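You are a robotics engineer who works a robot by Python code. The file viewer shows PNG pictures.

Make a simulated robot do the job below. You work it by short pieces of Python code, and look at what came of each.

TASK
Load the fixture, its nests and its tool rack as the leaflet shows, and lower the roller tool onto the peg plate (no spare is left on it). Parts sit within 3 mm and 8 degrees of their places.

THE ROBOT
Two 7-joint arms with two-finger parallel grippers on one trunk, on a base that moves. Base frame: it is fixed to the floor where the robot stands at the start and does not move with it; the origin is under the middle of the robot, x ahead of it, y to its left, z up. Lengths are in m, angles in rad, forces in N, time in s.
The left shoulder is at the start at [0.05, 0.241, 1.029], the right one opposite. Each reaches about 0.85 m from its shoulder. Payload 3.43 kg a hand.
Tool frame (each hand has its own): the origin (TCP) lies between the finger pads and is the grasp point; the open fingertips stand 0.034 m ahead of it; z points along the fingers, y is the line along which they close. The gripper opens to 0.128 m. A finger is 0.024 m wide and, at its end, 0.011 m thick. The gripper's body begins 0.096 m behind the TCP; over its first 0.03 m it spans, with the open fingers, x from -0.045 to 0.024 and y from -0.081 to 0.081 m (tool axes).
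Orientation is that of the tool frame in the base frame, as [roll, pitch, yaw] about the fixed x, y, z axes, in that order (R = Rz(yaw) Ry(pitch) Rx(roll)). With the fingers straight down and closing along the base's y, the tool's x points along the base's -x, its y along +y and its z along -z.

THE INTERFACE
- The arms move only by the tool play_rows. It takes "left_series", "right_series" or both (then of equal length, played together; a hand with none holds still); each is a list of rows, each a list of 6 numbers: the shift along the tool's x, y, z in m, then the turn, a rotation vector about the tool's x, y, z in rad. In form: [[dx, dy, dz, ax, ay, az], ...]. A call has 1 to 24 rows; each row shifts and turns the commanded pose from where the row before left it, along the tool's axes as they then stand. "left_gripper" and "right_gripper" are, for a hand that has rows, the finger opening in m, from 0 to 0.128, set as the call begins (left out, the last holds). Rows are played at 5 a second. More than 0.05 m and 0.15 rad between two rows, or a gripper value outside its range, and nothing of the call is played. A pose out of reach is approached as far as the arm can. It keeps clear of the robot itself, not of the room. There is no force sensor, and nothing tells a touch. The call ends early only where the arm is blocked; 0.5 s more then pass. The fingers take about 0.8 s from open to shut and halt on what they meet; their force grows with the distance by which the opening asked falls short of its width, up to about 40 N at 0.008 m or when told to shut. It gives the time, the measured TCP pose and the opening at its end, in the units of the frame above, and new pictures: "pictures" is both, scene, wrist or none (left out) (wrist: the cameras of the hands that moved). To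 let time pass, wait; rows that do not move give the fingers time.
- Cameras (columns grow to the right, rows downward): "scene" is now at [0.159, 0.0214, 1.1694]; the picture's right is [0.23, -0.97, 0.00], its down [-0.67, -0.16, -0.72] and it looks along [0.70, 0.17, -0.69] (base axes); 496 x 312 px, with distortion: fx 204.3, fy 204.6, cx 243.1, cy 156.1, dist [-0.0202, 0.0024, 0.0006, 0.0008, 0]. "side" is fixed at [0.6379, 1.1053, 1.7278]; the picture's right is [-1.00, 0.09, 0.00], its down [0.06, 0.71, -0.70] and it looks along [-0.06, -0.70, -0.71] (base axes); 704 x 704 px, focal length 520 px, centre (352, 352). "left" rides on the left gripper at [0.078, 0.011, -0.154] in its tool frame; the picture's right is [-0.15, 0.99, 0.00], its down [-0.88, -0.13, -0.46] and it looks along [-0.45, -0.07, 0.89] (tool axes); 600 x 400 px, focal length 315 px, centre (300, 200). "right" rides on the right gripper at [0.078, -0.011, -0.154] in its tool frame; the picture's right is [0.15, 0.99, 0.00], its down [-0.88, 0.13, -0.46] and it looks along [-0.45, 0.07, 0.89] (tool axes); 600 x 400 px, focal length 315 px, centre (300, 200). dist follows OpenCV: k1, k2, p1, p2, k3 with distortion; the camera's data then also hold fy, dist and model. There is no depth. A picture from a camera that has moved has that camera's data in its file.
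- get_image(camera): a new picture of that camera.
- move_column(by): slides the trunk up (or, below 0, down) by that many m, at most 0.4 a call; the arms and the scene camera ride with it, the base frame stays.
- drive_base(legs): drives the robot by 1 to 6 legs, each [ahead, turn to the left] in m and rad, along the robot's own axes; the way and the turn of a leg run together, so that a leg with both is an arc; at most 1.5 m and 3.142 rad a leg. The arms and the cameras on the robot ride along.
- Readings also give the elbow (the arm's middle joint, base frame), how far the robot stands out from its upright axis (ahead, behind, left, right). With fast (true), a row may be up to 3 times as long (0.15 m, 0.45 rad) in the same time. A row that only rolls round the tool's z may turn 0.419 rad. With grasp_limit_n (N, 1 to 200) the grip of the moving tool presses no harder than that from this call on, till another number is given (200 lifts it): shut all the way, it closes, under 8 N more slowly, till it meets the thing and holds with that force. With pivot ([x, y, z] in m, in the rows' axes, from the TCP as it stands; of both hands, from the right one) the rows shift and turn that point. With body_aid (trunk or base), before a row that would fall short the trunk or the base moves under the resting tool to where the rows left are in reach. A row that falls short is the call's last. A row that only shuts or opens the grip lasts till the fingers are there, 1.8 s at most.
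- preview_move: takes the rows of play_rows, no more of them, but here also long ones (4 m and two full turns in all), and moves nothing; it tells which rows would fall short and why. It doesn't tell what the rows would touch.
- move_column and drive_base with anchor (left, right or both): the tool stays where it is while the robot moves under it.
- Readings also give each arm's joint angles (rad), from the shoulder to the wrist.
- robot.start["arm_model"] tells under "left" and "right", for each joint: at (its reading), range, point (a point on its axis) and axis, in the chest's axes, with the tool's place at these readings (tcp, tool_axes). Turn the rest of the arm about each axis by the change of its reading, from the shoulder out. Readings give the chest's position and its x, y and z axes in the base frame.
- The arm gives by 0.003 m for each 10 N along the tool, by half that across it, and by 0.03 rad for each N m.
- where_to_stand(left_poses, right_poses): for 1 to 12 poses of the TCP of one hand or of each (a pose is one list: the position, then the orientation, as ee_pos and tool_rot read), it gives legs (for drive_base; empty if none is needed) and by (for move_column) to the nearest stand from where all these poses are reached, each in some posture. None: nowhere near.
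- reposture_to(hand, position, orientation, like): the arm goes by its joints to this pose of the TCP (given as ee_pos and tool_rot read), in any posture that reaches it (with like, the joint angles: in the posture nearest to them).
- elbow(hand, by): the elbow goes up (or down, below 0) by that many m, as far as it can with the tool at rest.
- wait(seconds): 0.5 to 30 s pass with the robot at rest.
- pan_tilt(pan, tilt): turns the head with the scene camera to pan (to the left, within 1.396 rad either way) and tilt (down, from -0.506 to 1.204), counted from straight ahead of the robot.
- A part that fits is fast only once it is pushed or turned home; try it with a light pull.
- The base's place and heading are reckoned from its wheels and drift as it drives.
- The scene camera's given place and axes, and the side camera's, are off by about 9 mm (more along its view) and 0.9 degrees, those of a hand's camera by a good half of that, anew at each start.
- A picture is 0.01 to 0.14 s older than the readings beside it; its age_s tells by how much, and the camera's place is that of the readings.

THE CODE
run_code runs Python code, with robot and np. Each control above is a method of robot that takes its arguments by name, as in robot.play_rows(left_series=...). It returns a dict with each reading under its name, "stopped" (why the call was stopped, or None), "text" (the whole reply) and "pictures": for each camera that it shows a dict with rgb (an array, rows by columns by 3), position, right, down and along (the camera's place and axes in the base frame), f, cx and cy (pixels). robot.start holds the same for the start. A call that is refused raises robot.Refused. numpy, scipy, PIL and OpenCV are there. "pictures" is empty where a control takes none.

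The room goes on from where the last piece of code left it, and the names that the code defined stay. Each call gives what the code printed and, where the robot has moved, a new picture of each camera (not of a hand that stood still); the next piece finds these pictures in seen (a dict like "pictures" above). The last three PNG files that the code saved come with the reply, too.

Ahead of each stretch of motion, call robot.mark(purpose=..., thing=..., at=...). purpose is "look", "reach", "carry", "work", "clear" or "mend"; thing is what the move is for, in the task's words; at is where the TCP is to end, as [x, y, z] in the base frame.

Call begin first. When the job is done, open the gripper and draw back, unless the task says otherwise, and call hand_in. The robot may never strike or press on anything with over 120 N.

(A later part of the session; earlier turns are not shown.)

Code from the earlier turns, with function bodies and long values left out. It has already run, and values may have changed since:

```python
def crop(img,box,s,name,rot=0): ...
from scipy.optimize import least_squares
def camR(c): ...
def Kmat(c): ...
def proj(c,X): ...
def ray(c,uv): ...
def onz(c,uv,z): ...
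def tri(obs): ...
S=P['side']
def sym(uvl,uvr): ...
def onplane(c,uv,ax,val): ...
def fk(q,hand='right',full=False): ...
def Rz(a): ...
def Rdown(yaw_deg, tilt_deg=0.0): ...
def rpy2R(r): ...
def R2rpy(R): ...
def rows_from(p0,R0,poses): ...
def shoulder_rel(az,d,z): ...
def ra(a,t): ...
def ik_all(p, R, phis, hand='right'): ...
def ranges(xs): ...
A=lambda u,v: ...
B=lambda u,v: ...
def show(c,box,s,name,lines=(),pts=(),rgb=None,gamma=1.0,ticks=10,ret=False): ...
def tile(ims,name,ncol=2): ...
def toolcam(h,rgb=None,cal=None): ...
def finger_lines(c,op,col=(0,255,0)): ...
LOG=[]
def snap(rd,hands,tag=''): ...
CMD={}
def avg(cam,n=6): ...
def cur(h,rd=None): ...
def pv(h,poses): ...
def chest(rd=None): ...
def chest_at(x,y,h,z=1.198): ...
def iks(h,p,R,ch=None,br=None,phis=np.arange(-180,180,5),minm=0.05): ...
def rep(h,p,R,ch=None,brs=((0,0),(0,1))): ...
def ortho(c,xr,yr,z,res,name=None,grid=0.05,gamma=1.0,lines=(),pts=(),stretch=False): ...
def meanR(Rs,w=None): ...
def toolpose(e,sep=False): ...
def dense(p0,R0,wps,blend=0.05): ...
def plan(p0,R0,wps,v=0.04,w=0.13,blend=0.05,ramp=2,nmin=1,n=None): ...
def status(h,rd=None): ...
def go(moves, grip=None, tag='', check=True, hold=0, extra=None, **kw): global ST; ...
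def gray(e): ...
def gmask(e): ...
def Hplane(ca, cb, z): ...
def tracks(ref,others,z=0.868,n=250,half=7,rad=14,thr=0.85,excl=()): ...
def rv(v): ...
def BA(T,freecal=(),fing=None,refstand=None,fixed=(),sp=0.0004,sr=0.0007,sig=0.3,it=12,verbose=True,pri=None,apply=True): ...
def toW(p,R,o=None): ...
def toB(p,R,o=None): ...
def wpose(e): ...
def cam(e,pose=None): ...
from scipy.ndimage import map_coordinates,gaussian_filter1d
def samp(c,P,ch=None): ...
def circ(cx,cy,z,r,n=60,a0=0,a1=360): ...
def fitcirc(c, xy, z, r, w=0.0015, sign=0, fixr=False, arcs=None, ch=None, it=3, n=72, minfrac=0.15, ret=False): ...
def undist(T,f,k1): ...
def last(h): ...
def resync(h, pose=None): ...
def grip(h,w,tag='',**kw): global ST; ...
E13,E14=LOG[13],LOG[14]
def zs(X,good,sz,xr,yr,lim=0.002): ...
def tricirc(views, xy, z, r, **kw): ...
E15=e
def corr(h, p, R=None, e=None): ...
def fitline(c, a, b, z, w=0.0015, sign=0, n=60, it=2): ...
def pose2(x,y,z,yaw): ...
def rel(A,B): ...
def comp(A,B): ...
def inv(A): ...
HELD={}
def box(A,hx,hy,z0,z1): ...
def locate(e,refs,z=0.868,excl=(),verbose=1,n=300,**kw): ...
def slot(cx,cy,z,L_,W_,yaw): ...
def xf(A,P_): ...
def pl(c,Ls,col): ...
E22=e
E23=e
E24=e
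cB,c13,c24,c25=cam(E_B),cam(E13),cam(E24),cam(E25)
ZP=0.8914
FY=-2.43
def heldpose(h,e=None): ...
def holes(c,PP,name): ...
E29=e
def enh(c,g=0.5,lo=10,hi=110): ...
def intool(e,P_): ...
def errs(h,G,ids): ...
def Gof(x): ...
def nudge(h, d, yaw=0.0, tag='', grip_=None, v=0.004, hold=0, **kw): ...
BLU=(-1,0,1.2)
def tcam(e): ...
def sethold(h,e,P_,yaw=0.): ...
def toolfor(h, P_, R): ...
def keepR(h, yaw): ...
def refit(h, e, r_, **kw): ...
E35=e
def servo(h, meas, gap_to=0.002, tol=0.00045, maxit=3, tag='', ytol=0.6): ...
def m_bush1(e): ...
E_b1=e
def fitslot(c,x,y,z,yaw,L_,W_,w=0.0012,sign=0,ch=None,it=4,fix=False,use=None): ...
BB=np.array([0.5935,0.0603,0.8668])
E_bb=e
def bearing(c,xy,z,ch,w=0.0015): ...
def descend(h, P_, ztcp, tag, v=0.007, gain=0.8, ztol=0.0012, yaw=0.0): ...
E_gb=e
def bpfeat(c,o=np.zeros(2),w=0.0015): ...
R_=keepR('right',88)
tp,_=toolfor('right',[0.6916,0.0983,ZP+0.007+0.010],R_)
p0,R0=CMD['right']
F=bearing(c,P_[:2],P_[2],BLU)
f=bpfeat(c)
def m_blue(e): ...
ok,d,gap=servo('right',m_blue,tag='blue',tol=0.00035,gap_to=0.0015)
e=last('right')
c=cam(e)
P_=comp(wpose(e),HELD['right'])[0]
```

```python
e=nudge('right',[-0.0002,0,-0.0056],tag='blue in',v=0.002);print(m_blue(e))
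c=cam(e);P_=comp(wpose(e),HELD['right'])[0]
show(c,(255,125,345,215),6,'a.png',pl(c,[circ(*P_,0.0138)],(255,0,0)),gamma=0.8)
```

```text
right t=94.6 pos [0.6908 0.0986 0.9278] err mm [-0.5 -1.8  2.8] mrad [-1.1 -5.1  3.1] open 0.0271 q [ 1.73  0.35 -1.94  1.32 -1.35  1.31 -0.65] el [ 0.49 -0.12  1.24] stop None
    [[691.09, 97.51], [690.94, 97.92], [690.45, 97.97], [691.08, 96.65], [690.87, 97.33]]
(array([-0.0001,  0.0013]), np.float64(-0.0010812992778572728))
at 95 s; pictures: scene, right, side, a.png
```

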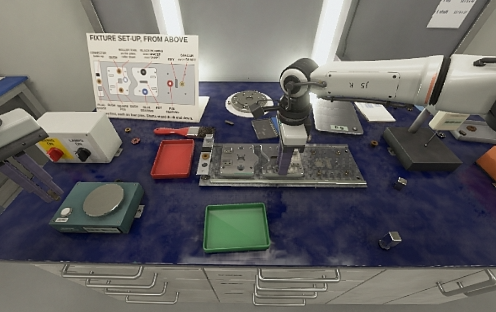

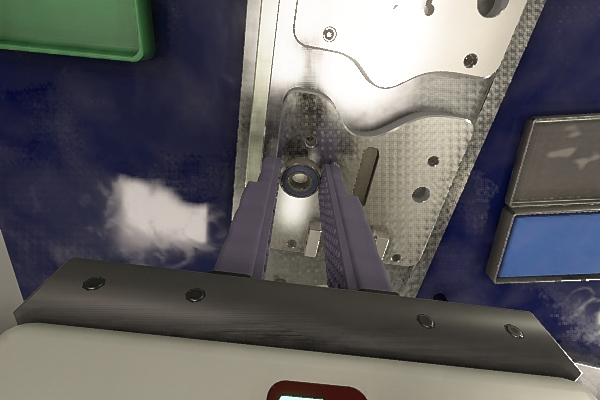

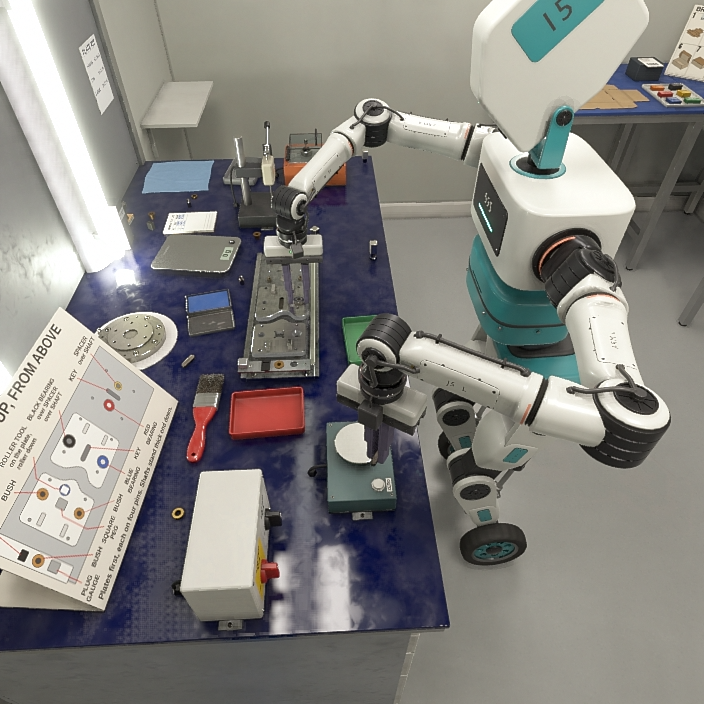

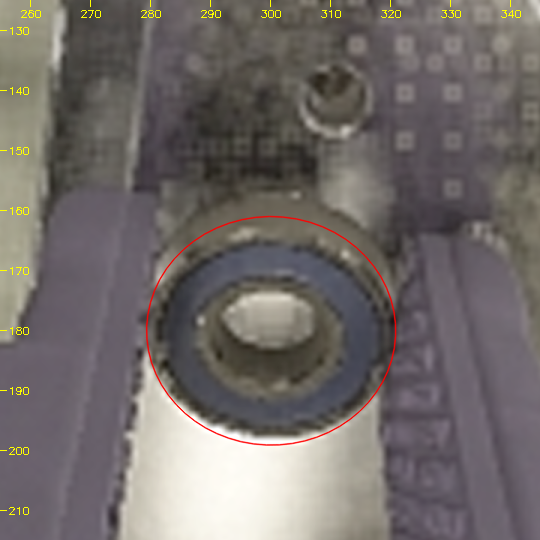

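```python
def fitdisc(c,P_,n,r,w=0.001,ch=None,sign=0,it=4,arcs=None):
    # tilted circle of known radius: fits centre along the two axes across the view and the tilt
    P_=np.array(P_,float);n=np.array(n,float);a=np.linspace(0,2*np.pi,72,endpoint=False)
    if arcs: a=np.concatenate([np.radians(np.arange(a0,a1+.1,5)) for a0,a1 in arcs])
    def ring(p,rr):
        M=rv([p[2],p[3],0]);u=np.stack([np.cos(a),np.sin(a),a*0],-1)@M.T
        return np.array([p[0],p[1],P_[2]])+u[:,None]*np.atleast_1d(rr)[None,:,None]
    p=np.array([P_[0],P_[1],-n[1],n[0]]);d=np.linspace(-w,w,41)
    for k in range(it):
        Q=ring(p,r+d);v=samp(c,Q,ch if ch is not None else ((.3,.5,.2) if sign else None));g=np.gradient(gaussian_filter1d(v,1.5,axis=1,mode='nearest'),axis=1)
        g=np.linalg.norm(g,axis=-1) if g.ndim==3 else g*sign
        j=(g*np.exp(-.5*(d/w)**2)).argmax(1);D=Q[np.arange(len(a)),j]-c['position']
        def f(q):
            nn=rv([q[2],q[3],0])[:,2];C_=np.array([q[0],q[1],P_[2]]);H_=c['position']+D*((C_-c['position'])@nn/(D@nn))[:,None]
            return (np.linalg.norm(H_-C_,axis=1)-r)*1000
        o=least_squares(f,p,loss='cauchy',f_scale=0.2,x_scale=[1e-3,1e-3,.1,.1]);p=o.x
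    return np.r_[p[:2]*1000,np.degrees(p[2:]),np.median(abs(o.fun))]
print(fitdisc(c,[0.691,0.0966,P_[2]],[0,-0.15,1],0.0118,ch=BLU,sign=-1))
robot.mark(purpose="work",thing="blue bearing",at=[0.6908,0.0965,0.927])
e=nudge('right',[0,-0.002,0.0003],tag='blue slide',v=0.001,hold=1);print(m_blue(e))
c=cam(e);P_=comp(wpose(e),HELD['right'])[0];print(fitdisc(c,P_+[0,-0.0006,0],[0,-0.15,1],0.0118,ch=BLU,sign=-1))
show(c,(255,125,345,215),6,'a.png',pl(c,[circ(*P_,0.0138)],(255,0,0)),gamma=0.8)
```

```text
[690.8904  96.7582   9.2502  -0.9742   0.103 ]
right t=96.3 pos [0.691  0.0999 0.9267] err mm [-0.4  1.7  2.2] mrad [ 2.5 -4.   4.3] open 0.0271 q [ 1.74  0.35 -1.97  1.32 -1.32  1.28 -0.66] el [ 0.49 -0.11  1.24] stop None
    [[691.15, 98.6], [691.04, 99.11], [690.93, 98.25], [691.26, 98.36], [691.15, 98.19]]
(array([-0.0002,  0.0002]), np.float64(-0.0020489368632600202))
[691.1831  97.7225   7.421   -0.7149   0.0994]
at 96 s; pictures: scene, side, a.png
```

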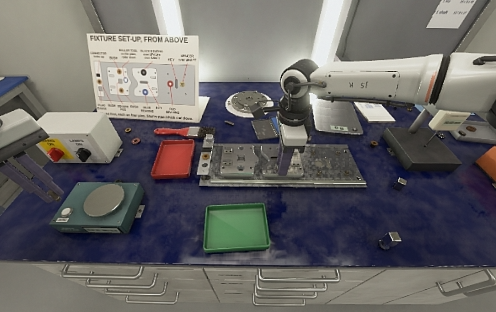

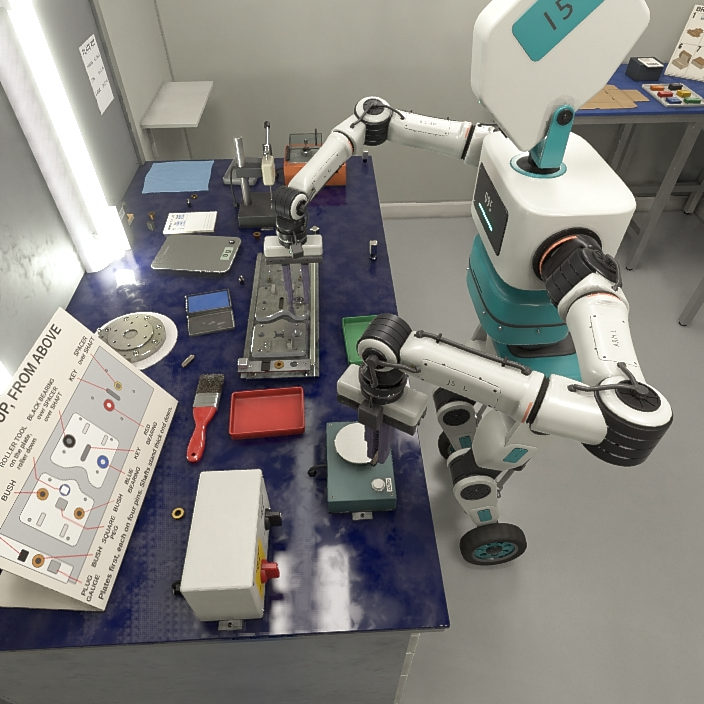

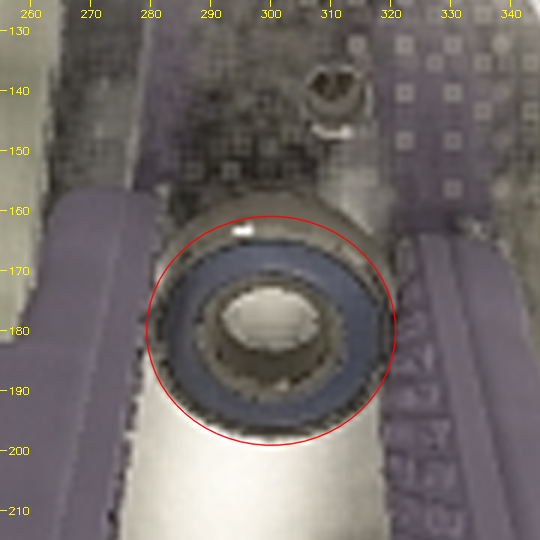

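```python
e=grip('right',0.036,'blue released')
c=cam(e);a=fitcirc(c,(0.7766,0.0945),ZP,0.0061,w=0.0015)[:2]-[0.08542,-0.00345];print(a)
for z in (0.8945,0.8965): print(z,fitdisc(c,[*a,z],[0,0,1],0.0118,ch=BLU,sign=-1,w=0.0015))
show(c,(255,125,345,215),6,'a.png',gamma=0.8)
```

```text
right t=97.0 pos [0.6923 0.099  0.9274] err mm [0.  0.9 2.6] mrad [ 2.5 -5.2 -3.5] open 0.0357 q [ 1.74  0.35 -1.97  1.32 -1.32  1.28 -0.65] el [ 0.49 -0.11  1.24] stop None
[0.6907 0.0988]
0.8945 [690.7637  98.2874  -0.0883  -0.2988   0.074 ]
0.8965 [690.6731  99.104    1.832   -0.0101   0.0749]
at 97 s; pictures: scene, right, side, a.png
```

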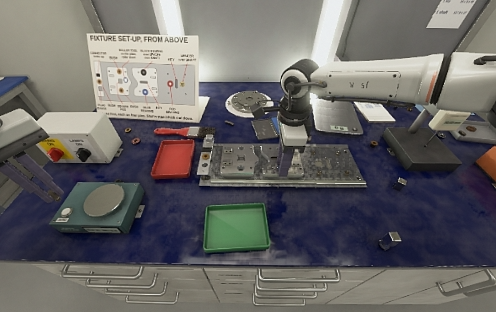

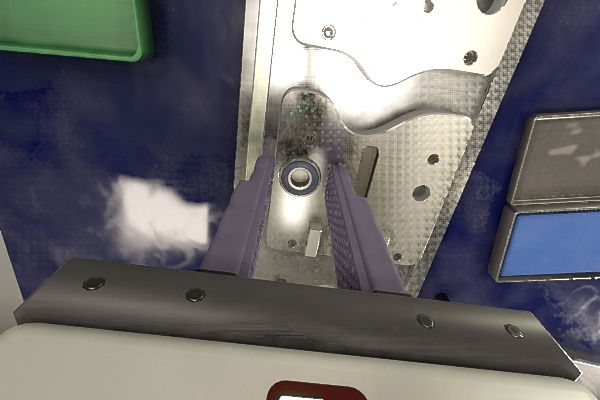

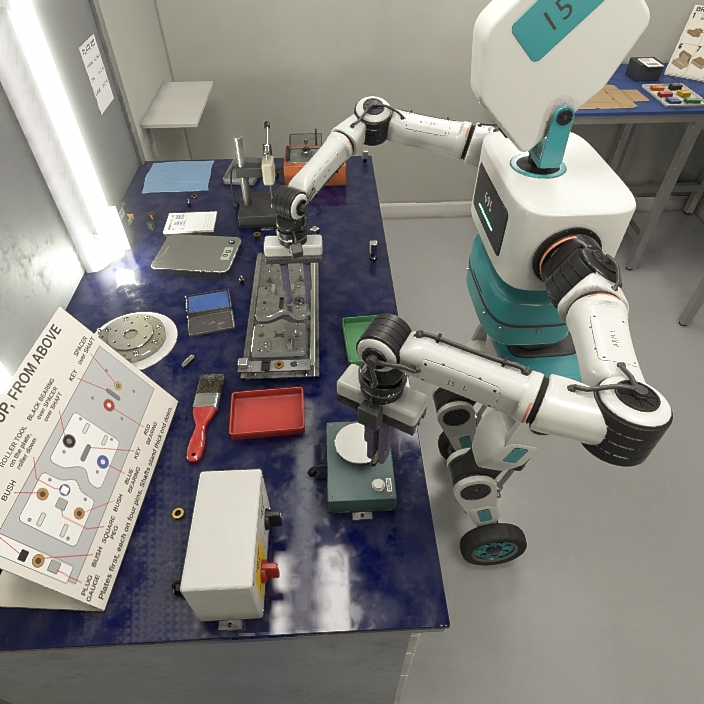

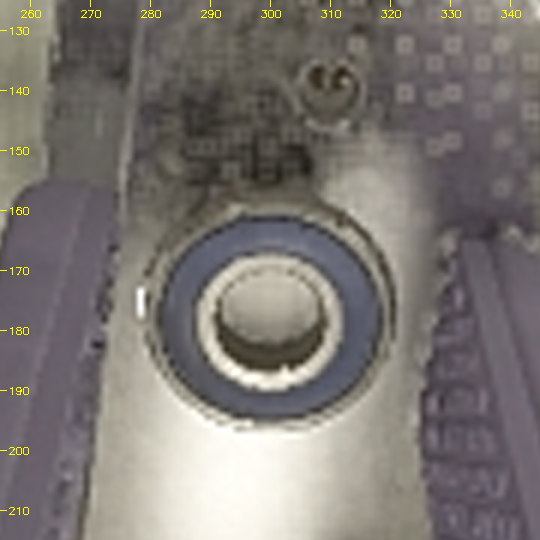

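```python
E_blue=e
def rect(x,y,z,a,b,yaw):
    return xf(pose2(x,y,z,yaw),[[a/2,b/2,0],[-a/2,b/2,0],[-a/2,-b/2,0],[a/2,-b/2,0],[a/2,b/2,0]])
def fitrect(c,x,y,z,yaw,a_,b_,w=0.0012,sign=0,ch=None,it=4,fix=False,sides=(0,1,2,3),frac=0.7):
    p=np.array([x,y,np.radians(yaw),a_,b_]);NN=np.array([[1.,0],[0,1],[-1,0],[0,-1]])
    for k in range(it):
        s=np.linspace(-frac,frac,16);Q=[];N_=[]
        for i in sides:
            n=NN[i];t=np.array([-n[1],n[0]]);Q.append((n+s[:,None]*t)*p[3:]/2);N_.append(np.tile(n,(16,1)))
        Q=np.concatenate(Q);Nl=np.concatenate(N_);M=Rz(p[2])[:2,:2];Q=Q@M.T+p[:2];N_=Nl@M.T;d=np.linspace(-w,w,41)
        P_=Q[:,None]+d[None,:,None]*N_[:,None];P_=np.concatenate([P_,np.full(P_.shape[:2]+(1,),z)],-1)
        v=samp(c,P_,ch if ch is not None else ((.3,.5,.2) if sign else None));g=np.gradient(gaussian_filter1d(v,1.5,axis=1,mode='nearest'),axis=1)
        g=np.linalg.norm(g,axis=-1) if g.ndim==3 else (g*sign if sign else abs(g))
        j=(g*np.exp(-.5*(d/w)**2)).argmax(1);E_=Q+d[j][:,None]*N_
        def f(q):
            ab=np.array([a_,b_]) if fix else q[3:]
            return np.r_[(((E_-q[:2])@Rz(q[2])[:2,:2]*Nl).sum(1)-abs(Nl)@ab/2)*1000,(q-p)*1.]
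        o=least_squares(f,p,loss='cauchy',f_scale=0.2,x_scale=[1e-3,1e-3,.05,1e-3,1e-3]);p=o.x
    return np.array([p[0],p[1],np.degrees(p[2]),p[3],p[4],np.median(abs(o.fun))/1000])
c14,c15,c16=cam(E14),cam(E15),cam(LOG[16])
print(tri([(c14,(458.5,86.5)),(c15,(516,43.5)),(c16,(552,46.5)),(c13,(107.5,172.5))]))
ims=[ortho(c_,(0.612,0.66),(-0.246,-0.198),0.896,0.00012,grid=0.005,gamma=0.7) for c_ in (c13,c14,c16)]
ims+=[ortho(c_,(0.717,0.765),(0.191,0.239),ZP,0.00012,grid=0.005) for c_ in (cam(E29),cam(E35),cam(E_b1))]
tile(ims,'a.png',3)
```

```text
(array([ 0.6374, -0.2313,  0.8913]), [array([0.5, 1. ]), array([-0.9, -0. ]), array([ 1. , -0.9]), array([ 0.1, -0.4])])
at 97 s; pictures: a.png
```

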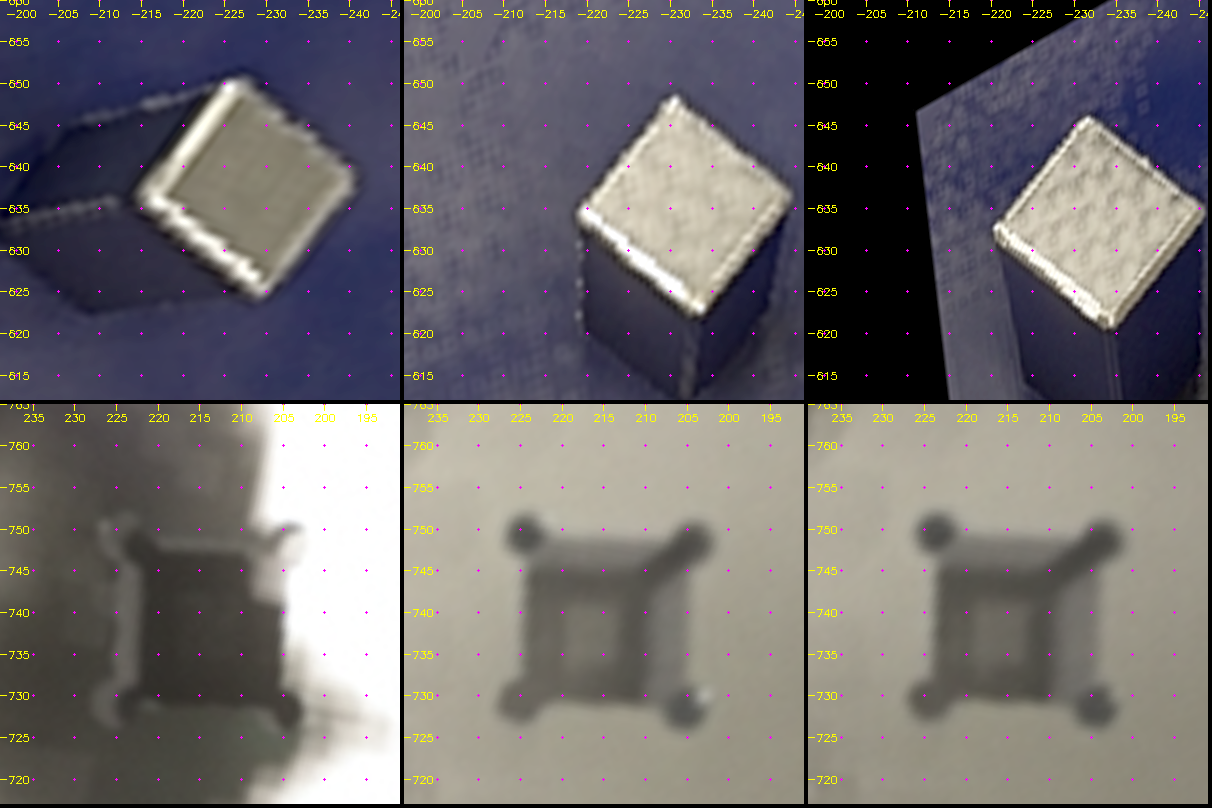

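```python
PG=np.array([0.6374,-0.2313,0.8915])
robot.mark(purpose="reach",thing="square peg",at=[0.6374,-0.2313,0.9115])
p0,R0=CMD['right']
e=go({'right':[(p0+[0,0,0.055],R0,0.03),([PG[0],PG[1],0.985],Rdown(139.6),0.035),([PG[0],PG[1],0.936],Rdown(139.6))]},{'right':0.038},tag='over peg',v=0.04,ramp=3);E_pg=e
c=cam(e);F=fitrect(c,PG[0],PG[1],PG[2],139.6,0.019,0.019,w=0.002,sign=-1);print(F,intool(e,[F[0],F[1],PG[2]]))
obs=[]
for c_ in (c,c14,c16,c13):
    f=fitrect(c_,PG[0],PG[1],PG[2],139.6,0.019,0.019,w=0.002,sign=-1);print(f);obs.append((c_,proj(c_,[f[0],f[1],PG[2]])))
print(tri(obs))
ortho(c,(0.612,0.662),(-0.256,-0.206),PG[2],0.0001,'a.png',grid=0.005,gamma=0.7,lines=[(rect(F[0],F[1],0,F[3],F[4],F[2]),(255,0,0))])
```

```text
right t=100.2 pos [ 0.6341 -0.2327  0.9343] err mm [-3.6 -1.3 -1.3] mrad [-2.1  1.5 -5. ] open 0.038 q [ 1.78  1.11 -1.96  1.44 -1.45  1.39 -2.16] el [ 0.35 -0.29  1.22] stop None
[  0.6375  -0.2327 141.8955   0.0184   0.0194   0.0001] [-0.0028  0.0024  0.0431]
[  0.6375  -0.2327 141.8955   0.0184   0.0194   0.0001]
[  0.6374  -0.2321 140.4444   0.0187   0.0193   0.0001]
[  0.637   -0.2324 140.6096   0.0185   0.0179   0.    ]
[  0.6384  -0.2314 141.7023   0.0187   0.0195   0.0001]
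(array([ 0.6382, -0.2325,  0.8899]), [array([ 0.8, -0.1]), array([-0.1,  0.4]), array([0.1, 0.6]), array([-0.2, -0.3])])
at 100 s; pictures: scene, right, side, a.png
```

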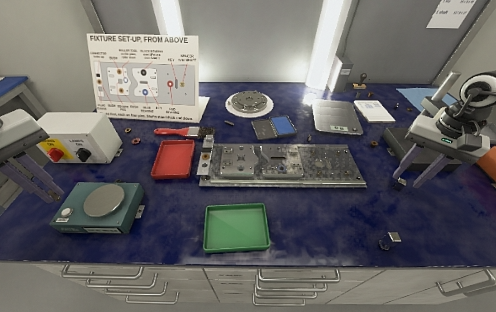

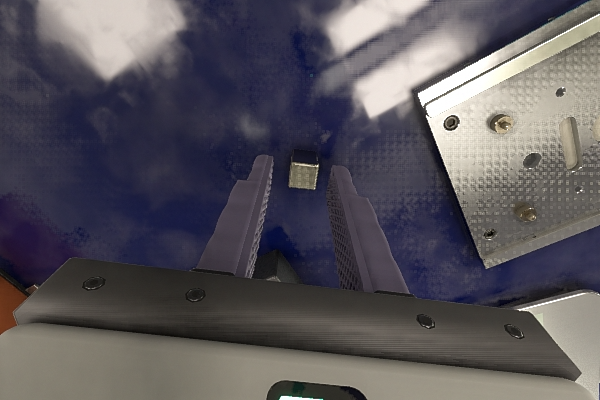

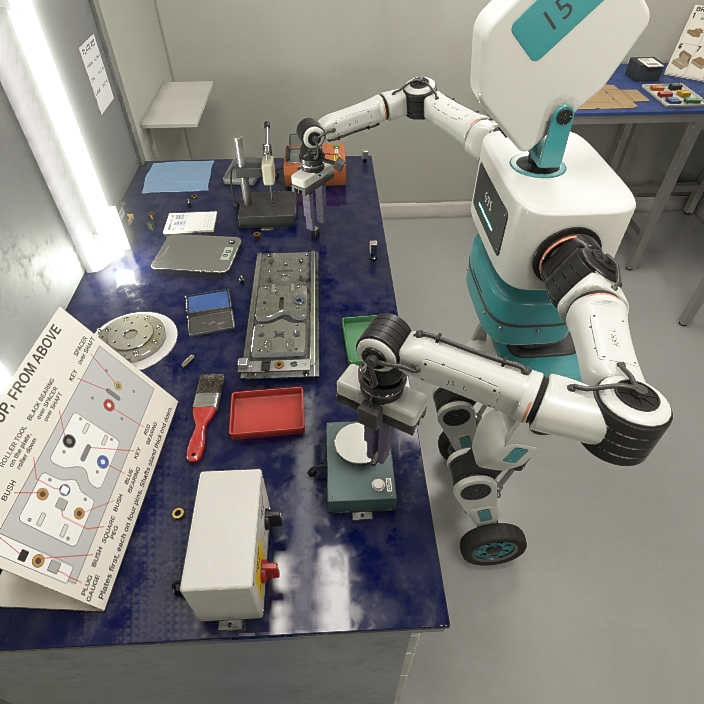

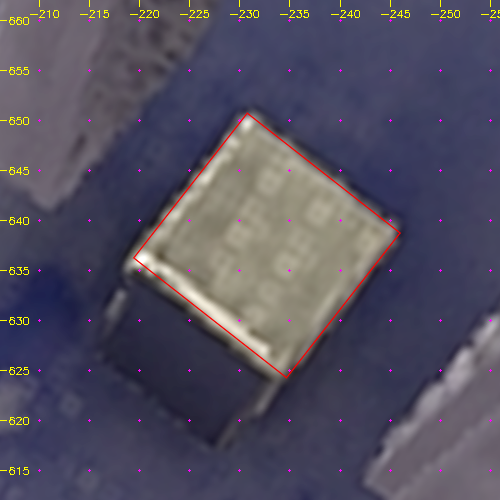

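```python
def goW(h,wps,grip_=None,**kw):
    # waypoints in the world frame, converted to the base frame of this stand
    return go({h:[toB(w[0],w[1])+tuple(w[2:]) for w in wps]},None if grip_ is None else {h:grip_},**kw)
PG=np.array([0.6381,-0.2327,0.890])
e=goW('right',[([PG[0]+0.0005,PG[1],0.910],Rdown(141.3))],tag='at peg',v=0.009,check=False)
F=fitrect(cam(e),PG[0],PG[1],PG[2],141.3,0.0187,0.0193,w=0.002,sign=-1);q=intool(e,[F[0],F[1],PG[2]]);print(F,q)
if abs(q[1])<0.002:
    e=grip('right',0.0,'grip peg');E_gp=e
    c=cam(e);F=fitrect(c,*F[:2],PG[2],141.3,0.0187,0.0193,w=0.0015,sign=-1);print(F,intool(e,[F[0],F[1],PG[2]]),wpose(e)[0],np.degrees(R2rpy(wpose(e)[1])))
    ortho(c,(0.612,0.662),(-0.256,-0.206),PG[2],0.0001,'a.png',grid=0.005,gamma=0.7,lines=[(rect(F[0],F[1],0,F[3],F[4],F[2]),(255,0,0))])
```

```text
right t=101.5 pos [ 0.6365 -0.2315  0.9093] err mm [-0.9  2.1 -0.7] mrad [-2.3  0.6 -2.2] open 0.038 q [ 1.76  1.09 -2.01  1.42 -1.44  1.31 -2.2 ] el [ 0.35 -0.29  1.22] stop None
[  0.6388  -0.2326 142.0151   0.0188   0.0195   0.0001] [-0.0019  0.0001  0.0196]
right t=102.9 pos [ 0.6363 -0.2318  0.9092] err mm [-1.2  1.5 -0.8] mrad [-2.7 -0.2 -4.2] open 0.0184 q [ 1.76  1.09 -2.01  1.42 -1.44  1.31 -2.2 ] el [ 0.35 -0.29  1.22] stop None
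[  0.6389  -0.2329 142.2686   0.0187   0.0186   0.0001] [-0.0021  0.0004  0.0196] [ 0.637  -0.2319  0.9096] [-179.8638    0.0952  141.0661]
at 103 s; pictures: scene, right, side, a.png
```

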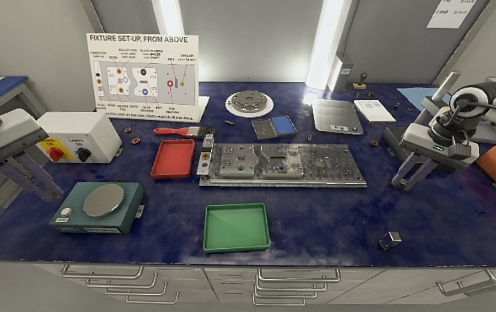

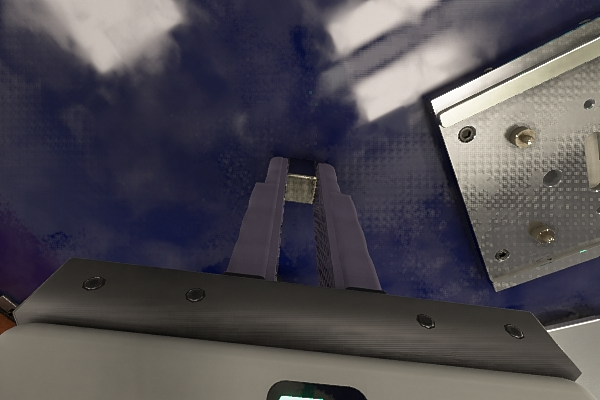

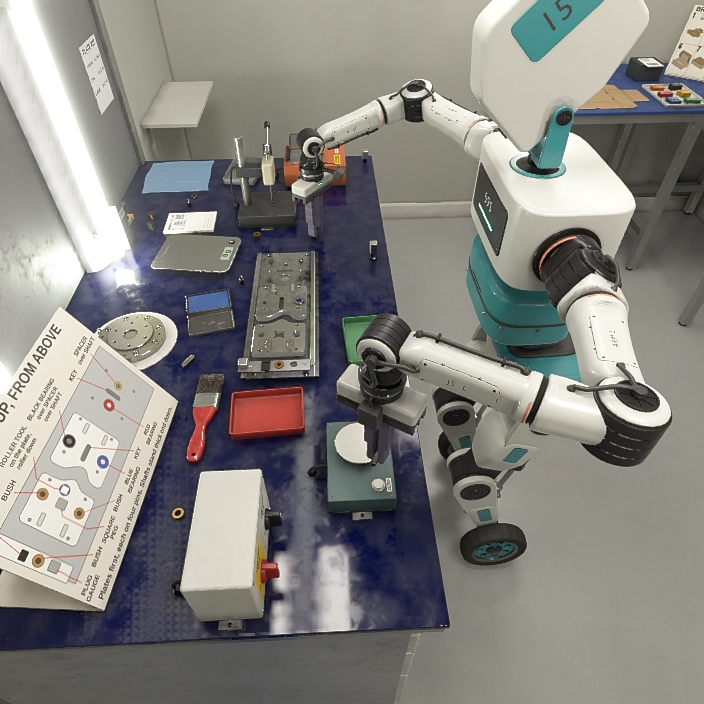

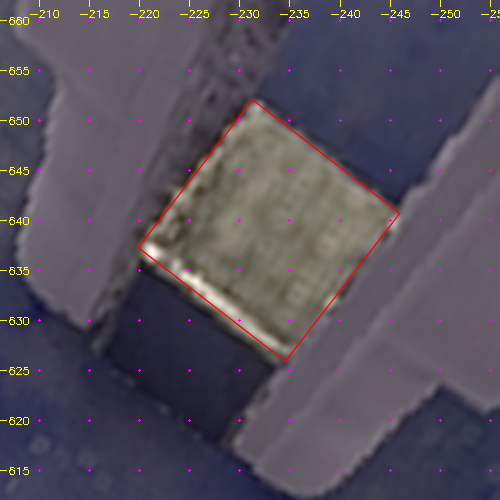

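```python
def ppfeat(c,o=np.zeros(2),w=0.0015):
    a=fitcirc(c,np.array([0.7805,0.2125])+o,ZP,0.0081,w=w,sign=1);b=fitcirc(c,np.array([0.698,0.216])+o,ZP,0.0108,w=w*.8,sign=1);return a,b
for E_ in (E35,LOG[E35['id']+1],E_b1):
    c=cam(E_);a,b=ppfeat(c);m=(a[:2]+b[:2])/2
    cs=np.array([fitcirc(c,m+Rz(np.radians(FY))[:2,:2]@[sx*.0101,sy*.0101],ZP,0.0024,w=0.001,sign=1,fixr=True)[:2] for sx in(-1,1) for sy in (-1,1)])
    print(np.round(a*1000,2),np.round(b*1000,2),'mid',np.round(m*1000,2),'reliefs',np.round(cs.mean(0)*1000,2),np.round(fitrect(c,*m,ZP,FY,0.0198,0.0198,sign=1,frac=0.5,w=0.001)*[1000,1000,1,1000,1000,1000],2))
A_=wpose(E_gp);yawof=lambda R:np.degrees(np.arctan2(R[1,0],R[0,0]))
HELD['right']=rel(A_,pose2(*(A_[0]+A_[1]@[-0.0021,0.0002,0.0196]),yawof(A_[1])+0.3))
tp,R_=comp(pose2(0.7393,0.2143,ZP+0.030+0.010,90+FY),inv(HELD['right']))
robot.mark(purpose="carry",thing="square peg, to the peg plate",at=[float(v) for v in tp-[0,0,0.02]])
p0,R0=CMD['right']
e=go({'right':[(p0+[0,0,0.075],R0,0.04),(tp+[-0.003,-0.003,0.04],R_,0.03),(tp,R_)]},tag='peg over pocket',v=0.04,ramp=4);E_hp=e
e['held']=box(HELD['right'],0.012,0.012,-0.031,0.001)
c=cam(e);PP=heldpose('right');a,b=ppfeat(c,w=0.002);m=(a[:2]+b[:2])/2;print(a,b,m)
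show(c,(225,115,385,225),6,'a.png',pl(c,[circ(*a[:2],ZP,a[2]),circ(*b[:2],ZP,b[2]),rect(*m,ZP,0.0198,0.0198,FY)],(0,255,0))+pl(c,[xf(PP,rect(0,0,z,0.019,0.0193,0)) for z in (0,-0.03)],(255,0,0)),gamma=1.0)
```

```text
[780.71 213.06   8.01   0.13] [697.86 216.47  10.72   0.08] mid [739.28 214.76] reliefs [738.75 214.96] [738.85 214.77  -1.95  19.96  19.89   0.05]
[781.25 211.93   8.08   0.12] [698.37 215.35  10.73   0.1 ] mid [739.81 213.64] reliefs [739.16 213.73] [739.37 213.63  -2.91  19.91  19.85   0.04]
[780.94 212.22   8.07   0.1 ] [698.09 215.5   10.73   0.09] mid [739.51 213.86] reliefs [738.95 214.09] [739.1  213.93  -2.45  19.89  19.82   0.04]
right t=106.9 pos [0.7396 0.2167 0.9525] err mm [0.3 0.8 2.1] mrad [ 3.5 -2.3 -0.9] open 0.0184 q [ 1.67 -0.11 -1.9   0.69 -1.25  1.44 -0.78] el [0.51 0.03 1.22] stop None
held at [0.7393 0.2149 0.9328] [-0.11 -0.21 87.53]
[0.7816 0.2125 0.0084 0.0001] [0.6986 0.216  0.0109 0.0001] [0.7401 0.2142]
at 107 s; pictures: scene, right, side, a.png
```

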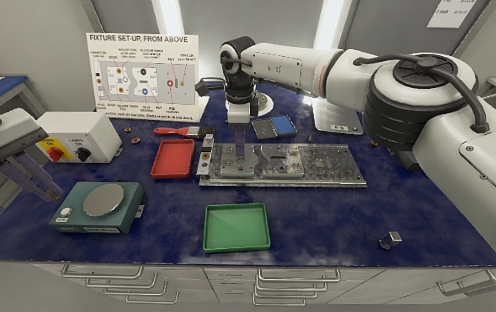

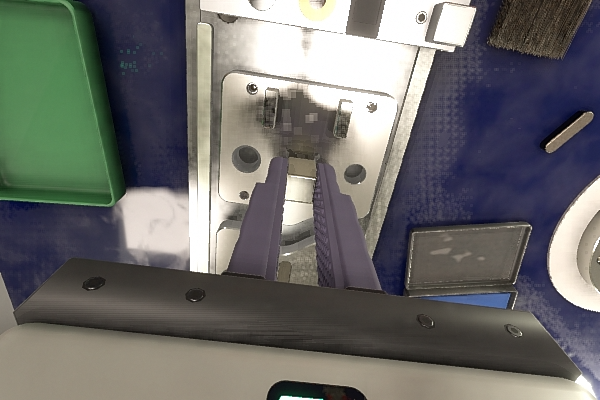

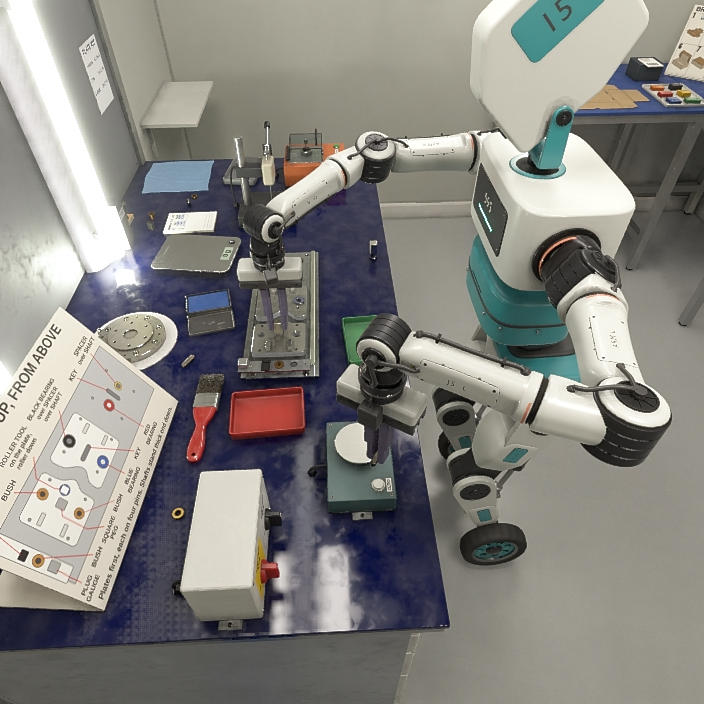

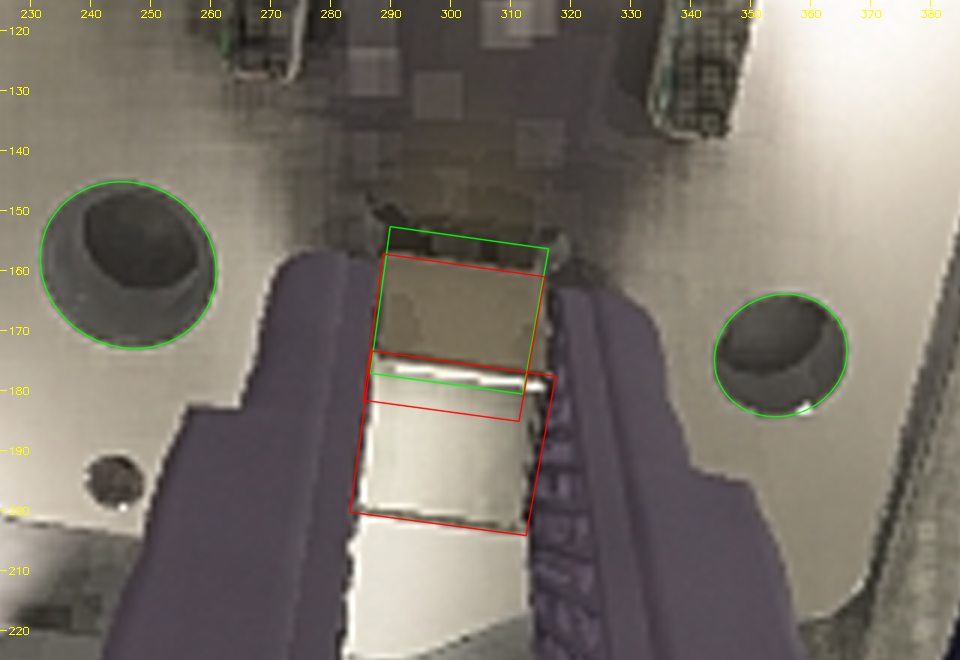

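```python
def servo(h,meas,gap_to=0.002,tol=0.00045,maxit=3,tag='',ytol=0.8,gain=0.7):
    for k in range(maxit+1):
        m=meas(last(h));d,gap=np.array(m[0]),m[1];dy=m[2] if len(m)>2 else 0.
        print('  off mm',np.round(d*1000,2),'gap %.1f'%(gap*1000),'yaw %.2f'%dy)
        if np.hypot(*d)<tol and abs(dy)<ytol and gap<gap_to+0.0015: return True,d,gap
        if k==maxit or np.hypot(*d)>0.006: return False,d,gap
        nudge(h,[d[0]*gain,d[1]*gain,-max(gap-gap_to,0.0)],yaw=dy if abs(dy)>0.3 else 0,tag=tag+' fine',hold=1,v=0.003)
def m_peg(e):
    c=cam(e);PP=comp(wpose(e),HELD['right']);a,b=ppfeat(c,w=0.002);m=(a[:2]+b[:2])/2+[-0.00045,0.0001]
    bot=xf(PP,[0,0,-0.03]);return m-bot[:2],bot[2]-ZP,np.degrees(np.arctan2(*(a-b)[:2][::-1]))+90-yawof(PP[1])
ok,d,gap=servo('right',m_peg,tag='peg',tol=0.0004,gap_to=0.0015)
if ok:
    e=nudge('right',[d[0]*.5,d[1]*.5,-gap-0.006],tag='peg in',v=0.002);print(m_peg(e))
e=last('right');c=cam(e);PP=heldpose('right');a,b=ppfeat(c,w=0.002);m=(a[:2]+b[:2])/2+[-0.00045,0.0001]
show(c,(265,135,345,215),7,'a.png',pl(c,[rect(*m,ZP,0.0198,0.0198,FY)],(0,255,0))+pl(c,[xf(PP,rect(0,0,0,0.019,0.0193,0))],(255,0,0)))
```

```text
off mm [ 0.27 -0.69] gap 11.4 yaw 0.08
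right t=108.4 pos [0.7375 0.2161 0.9429] err mm [-1.1  0.7  2.4] mrad [ 2.  -2.  -0.2] open 0.0184 q [ 1.65 -0.11 -1.9   0.69 -1.25  1.42 -0.78] el [0.5  0.03 1.22] stop None
  off mm [ 0.63 -0.51] gap 2.0 yaw -0.07
right t=108.9 pos [0.7379 0.2157 0.9429] err mm [-2.1  0.   1.9] mrad [3.4 0.  0.9] open 0.0184 q [ 1.65 -0.12 -1.9   0.68 -1.25  1.42 -0.79] el [0.5  0.03 1.22] stop None
  off mm [0.3  0.22] gap 1.0 yaw -0.03
right t=110.6 pos [0.7378 0.214  0.9338] err mm [-2.  -1.5  0.2] mrad [ 4.4 -2.5 -0.5] open 0.0184 q [ 1.64 -0.11 -1.91  0.69 -1.26  1.41 -0.78] el [0.5  0.03 1.21] stop None
(array([-0.0002,  0.0006]), np.float64(-0.007511800129556878), np.float64(-0.0008280488302290223))
held at [0.7381 0.212  0.9139] [-0.16 -0.27 87.57]
at 111 s; pictures: scene, right, side, a.png
```

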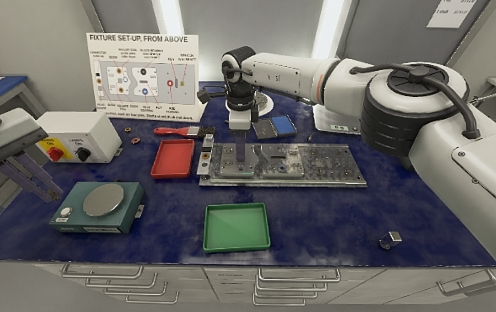

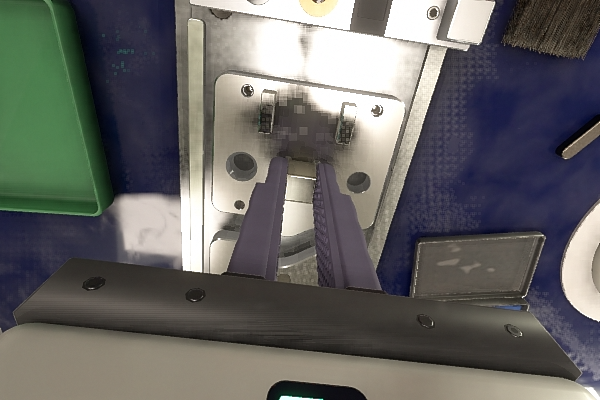

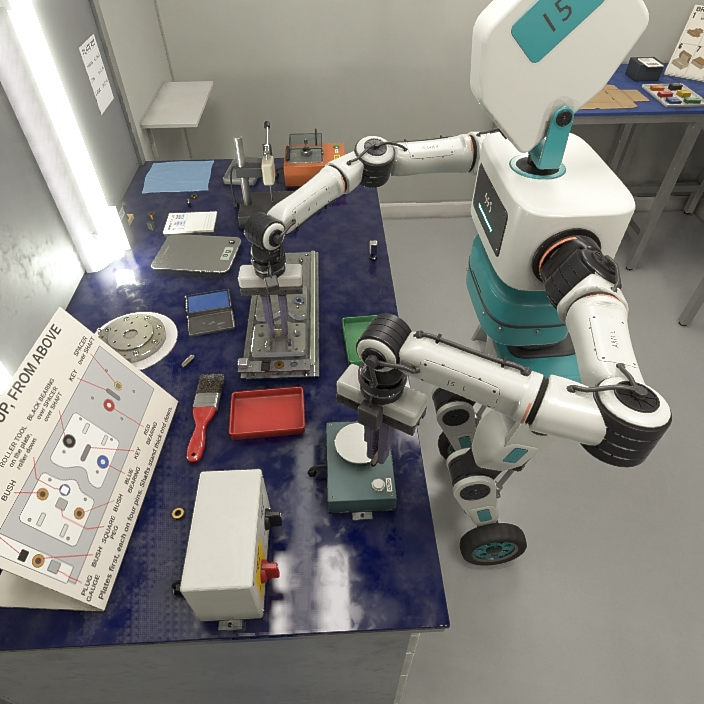

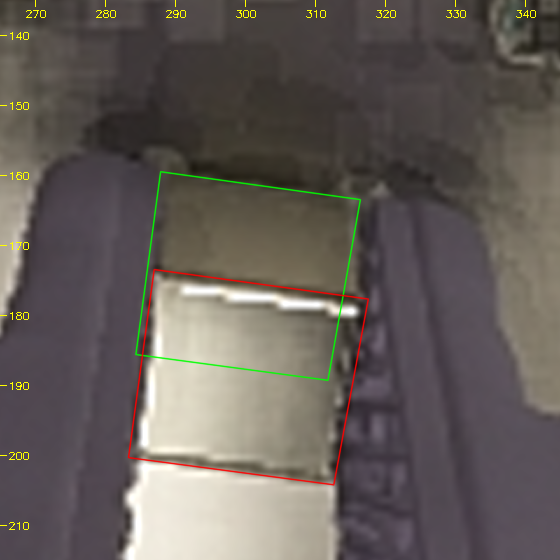

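```python
e=nudge('right',[0.0003,0.0005,-0.0045],tag='peg home',v=0.002);print(m_peg(e))
robot.mark(purpose="clear",thing="square peg",at=[0.50,-0.02,1.06])
e=nudge('right',[0,0,0.001],tag='peg released',grip_=0.034,hold=2);E_pr=e
c=cam(e);a,b=ppfeat(c,w=0.002);m=(a[:2]+b[:2])/2+[-0.00045,0.0001]
for z in (0.9105,0.9135): print(z,m,fitrect(c,*m,z,90+FY,0.0187,0.0193,w=0.0015,sides=(0,1,2)))
p0,R0=CMD['right']
e=go({'right':[(p0+[0,0,0.06],R0,0.03),([0.50,-0.02,1.06],Rdown(90))]},tag='right parked',v=0.04,ramp=2);E_rp=e
show(c,(265,135,345,215),7,'a.png',pl(c,[rect(*m,0.911,0.019,0.019,FY)],(255,0,0)))
```

```text
right t=111.8 pos [0.7393 0.2159 0.933 ] err mm [-1.7 -0.5  3.8] mrad [ 1.6 -4.3 -0.9] open 0.0184 q [ 1.63 -0.12 -1.91  0.68 -1.26  1.41 -0.79] el [0.5  0.03 1.21] stop None
(array([-0.0001,  0.0005]), np.float64(-0.008052540819381337), np.float64(0.16888025969281273))
right t=112.5 pos [0.7384 0.2162 0.93  ] err mm [-2.6 -0.3 -0.3] mrad [-0.3 -2.  -2.1] open 0.0347 q [ 1.63 -0.12 -1.91  0.69 -1.26  1.4  -0.78] el [0.51 0.03 1.21] stop None
0.9105 [0.7385 0.2136] [ 0.7389  0.2118 86.6041  0.0175  0.019   0.0001]
0.9135 [0.7385 0.2136] [ 0.739   0.2127 86.8308  0.0182  0.019   0.0001]
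right t=115.3 pos [ 0.498  -0.0195  1.0604] err mm [-2.2  0.5  0.7] mrad [ 3.2 -3.8 -0.3] open 0.0347 q [ 2.18  1.03 -1.9   2.19 -1.21  1.56 -0.48] el [ 0.34 -0.28  1.29] stop None
at 115 s; pictures: scene, right, side, a.png
```

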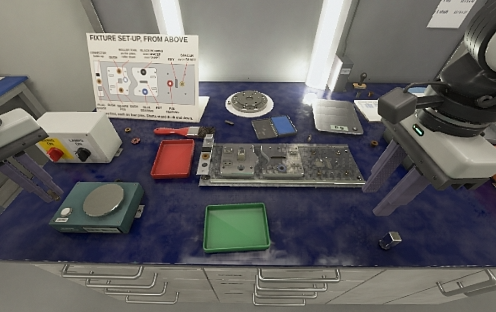

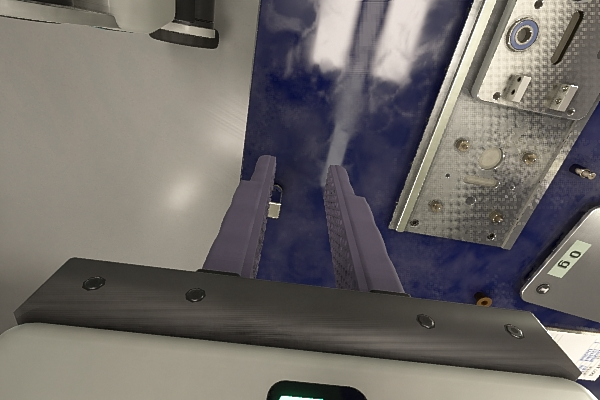

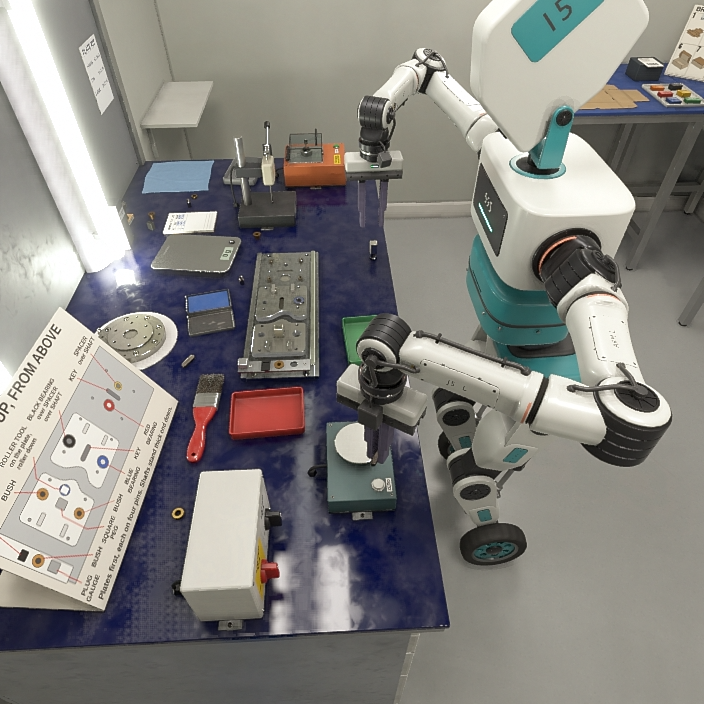

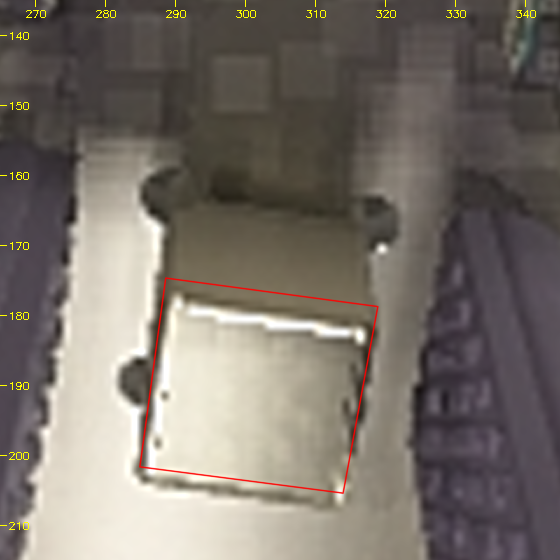

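```python
print([(x['id'],x['tag']) for x in LOG[40:47]])
Ekl=[x for x in LOG if x['tag']=='key1 lifted'][0];ckl=cam(Ekl);c4=cam(LOG[4]);crp=cam(E_rp)
print('red',tri([(ckl,(106,273)),(c4,(331.5,212))]))
print('spacer1',tri([(c4,(355.5,232)),(S,(178,513.3))]),onz(c4,(355.5,232),0.866))
print('shaft1 top',tri([(cB,(221,203.5)),(c24,(486.5,284)),(crp,(593.5,175.5))]))
print('bush2',tri([(cB,(23.3,139)),(crp,(484,302))]))
T_L={'nest slot':([0.728,-0.056,0.905],177.6),'key2':([0.947,0.2545,0.897],56.5),'plate slot':([0.735,0.102,0.93],87.6),'red':([0.852,0.583,0.897],90),'nest pocket':([0.727,-0.027,0.908],87.6),'shaft1':([0.838,-0.021,0.915],100),'shaft hole':([0.777,0.095,0.94],87.6),'spacer1':([0.915,0.637,0.896],180)}
for hh,bx,by in [(-50,0.156,0.2245),(-60,0.156,0.2245),(-60,0.169,0.203),(-68,0.17,0.22)]:
    print('heading',hh,bx,by)
    for k,(p,y) in T_L.items(): print('   %-12s'%k,rep('left',p,Rdown(y),chest_at(bx,by,hh),brs=((0,0),)))
tile([show(ckl,(70,235,200,320),6,None),show(c4,(315,170,395,245),6.8,None)],'a.png')
```

```text
[(40, 'bush1 released'), (41, 'pre key1'), (42, 'over key1'), (43, 'at key1'), (44, 'grip key1'), (45, 'key1 lifted'), (46, 'over blue')]
red (array([0.8594, 0.5825, 0.8585]), [array([-0.1, -0.1]), array([ 0.1, -0. ])])
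spacer1 (array([0.9132, 0.6321, 0.8647]), [array([ 0.6, -1.9]), array([-2.1, -1.4])]) [0.9172 0.6302 0.866 ]
shaft1 top (array([ 0.8433, -0.0262,  0.8845]), [array([ 0. , -0.4]), array([ 0.4, -0.5]), array([0.2, 0.6])])
bush2 (array([ 0.8126, -0.2458,  0.8693]), [array([ 1.2, -0. ]), array([-0. ,  0.7])])
heading -50 0.156 0.2245
   nest slot    d=0.536 az=   2 (0, 0) -145..-140 -40..-40 45..145
   key2         d=0.584 az=  41 (0, 0) -180..-30 50..175
   plate slot   d=0.435 az=  17 (0, 0) -50..-40 60..120
   red          d=0.541 az=  77 (0, 0) -150..-15 100..150
   nest pocket  d=0.514 az=   4 (0, 0) 45..135
   shaft1       d=0.591 az=  12 (0, 0) -180..-40 40..175
   shaft hole   d=0.474 az=  19 (0, 0) -125..-115 -65..-35 60..125
   spacer1      d=0.621 az=  79 (0, 0) -
heading -60 0.156 0.2245
   nest slot    d=0.496 az=  13 (0, 0) -135..-125 -60..-40 50..135
   key2         d=0.563 az=  55 (0, 0) -180..-20 65..175
   plate slot   d=0.400 az=  30 (0, 0) -120..-110 -75..-25 80..120
   red          d=0.545 az=  91 (0, 0) -155..-20 110..155
   nest pocket  d=0.474 az=  16 (0, 0) -130..-125 -55..-40 55..130
   shaft1       d=0.554 az=  24 (0, 0) -155..-35 50..155
   shaft hole   d=0.439 az=  32 (0, 0) -120..-25 75..120
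   spacer1      d=0.626 az=  93 (0, 0) -
heading -60 0.169 0.203
   nest slot    d=0.471 az=  14 (0, 0) -130..-130 -50..-40 55..130
   key2         d=0.549 az=  57 (0, 0) -160..-20 75..160
   plate slot   d=0.378 az=  32 (0, 0) -120..-115 -70..-25 85..120
   red          d=0.545 az=  94 (0, 0) -155..-20 110..155
   nest pocket  d=0.450 az=  17 (0, 0) -50..-40 60..125
   shaft1       d=0.531 az=  25 (0, 0) -140..-30 55..140
   shaft hole   d=0.418 az=  34 (0, 0) -120..-20 80..120
   spacer1      d=0.628 az=  95 (0, 0) -
heading -68 0.17 0.22
   nest slot    d=0.453 az=  23 (0, 0) -125..-115 -70..-35 60..125
   key2         d=0.539 az=  67 (0, 0) -150..-15 15..35 90..150
   plate slot   d=0.362 az=  41 (0, 0) -115..-10 95..115
   red          d=0.547 az= 104 (0, 0) -160..-40 120..160
   nest pocket  d=0.432 az=  25 (0, 0) -125..-115 -70..-30 65..125
   shaft1       d=0.514 az=  34 (0, 0) -135..-25 60..135
   shaft hole   d=0.402 az=  43 (0, 0) -120..-15 95..120
   spacer1      d=0.629 az= 105 (0, 0) -
at 115 s; pictures: a.png
```

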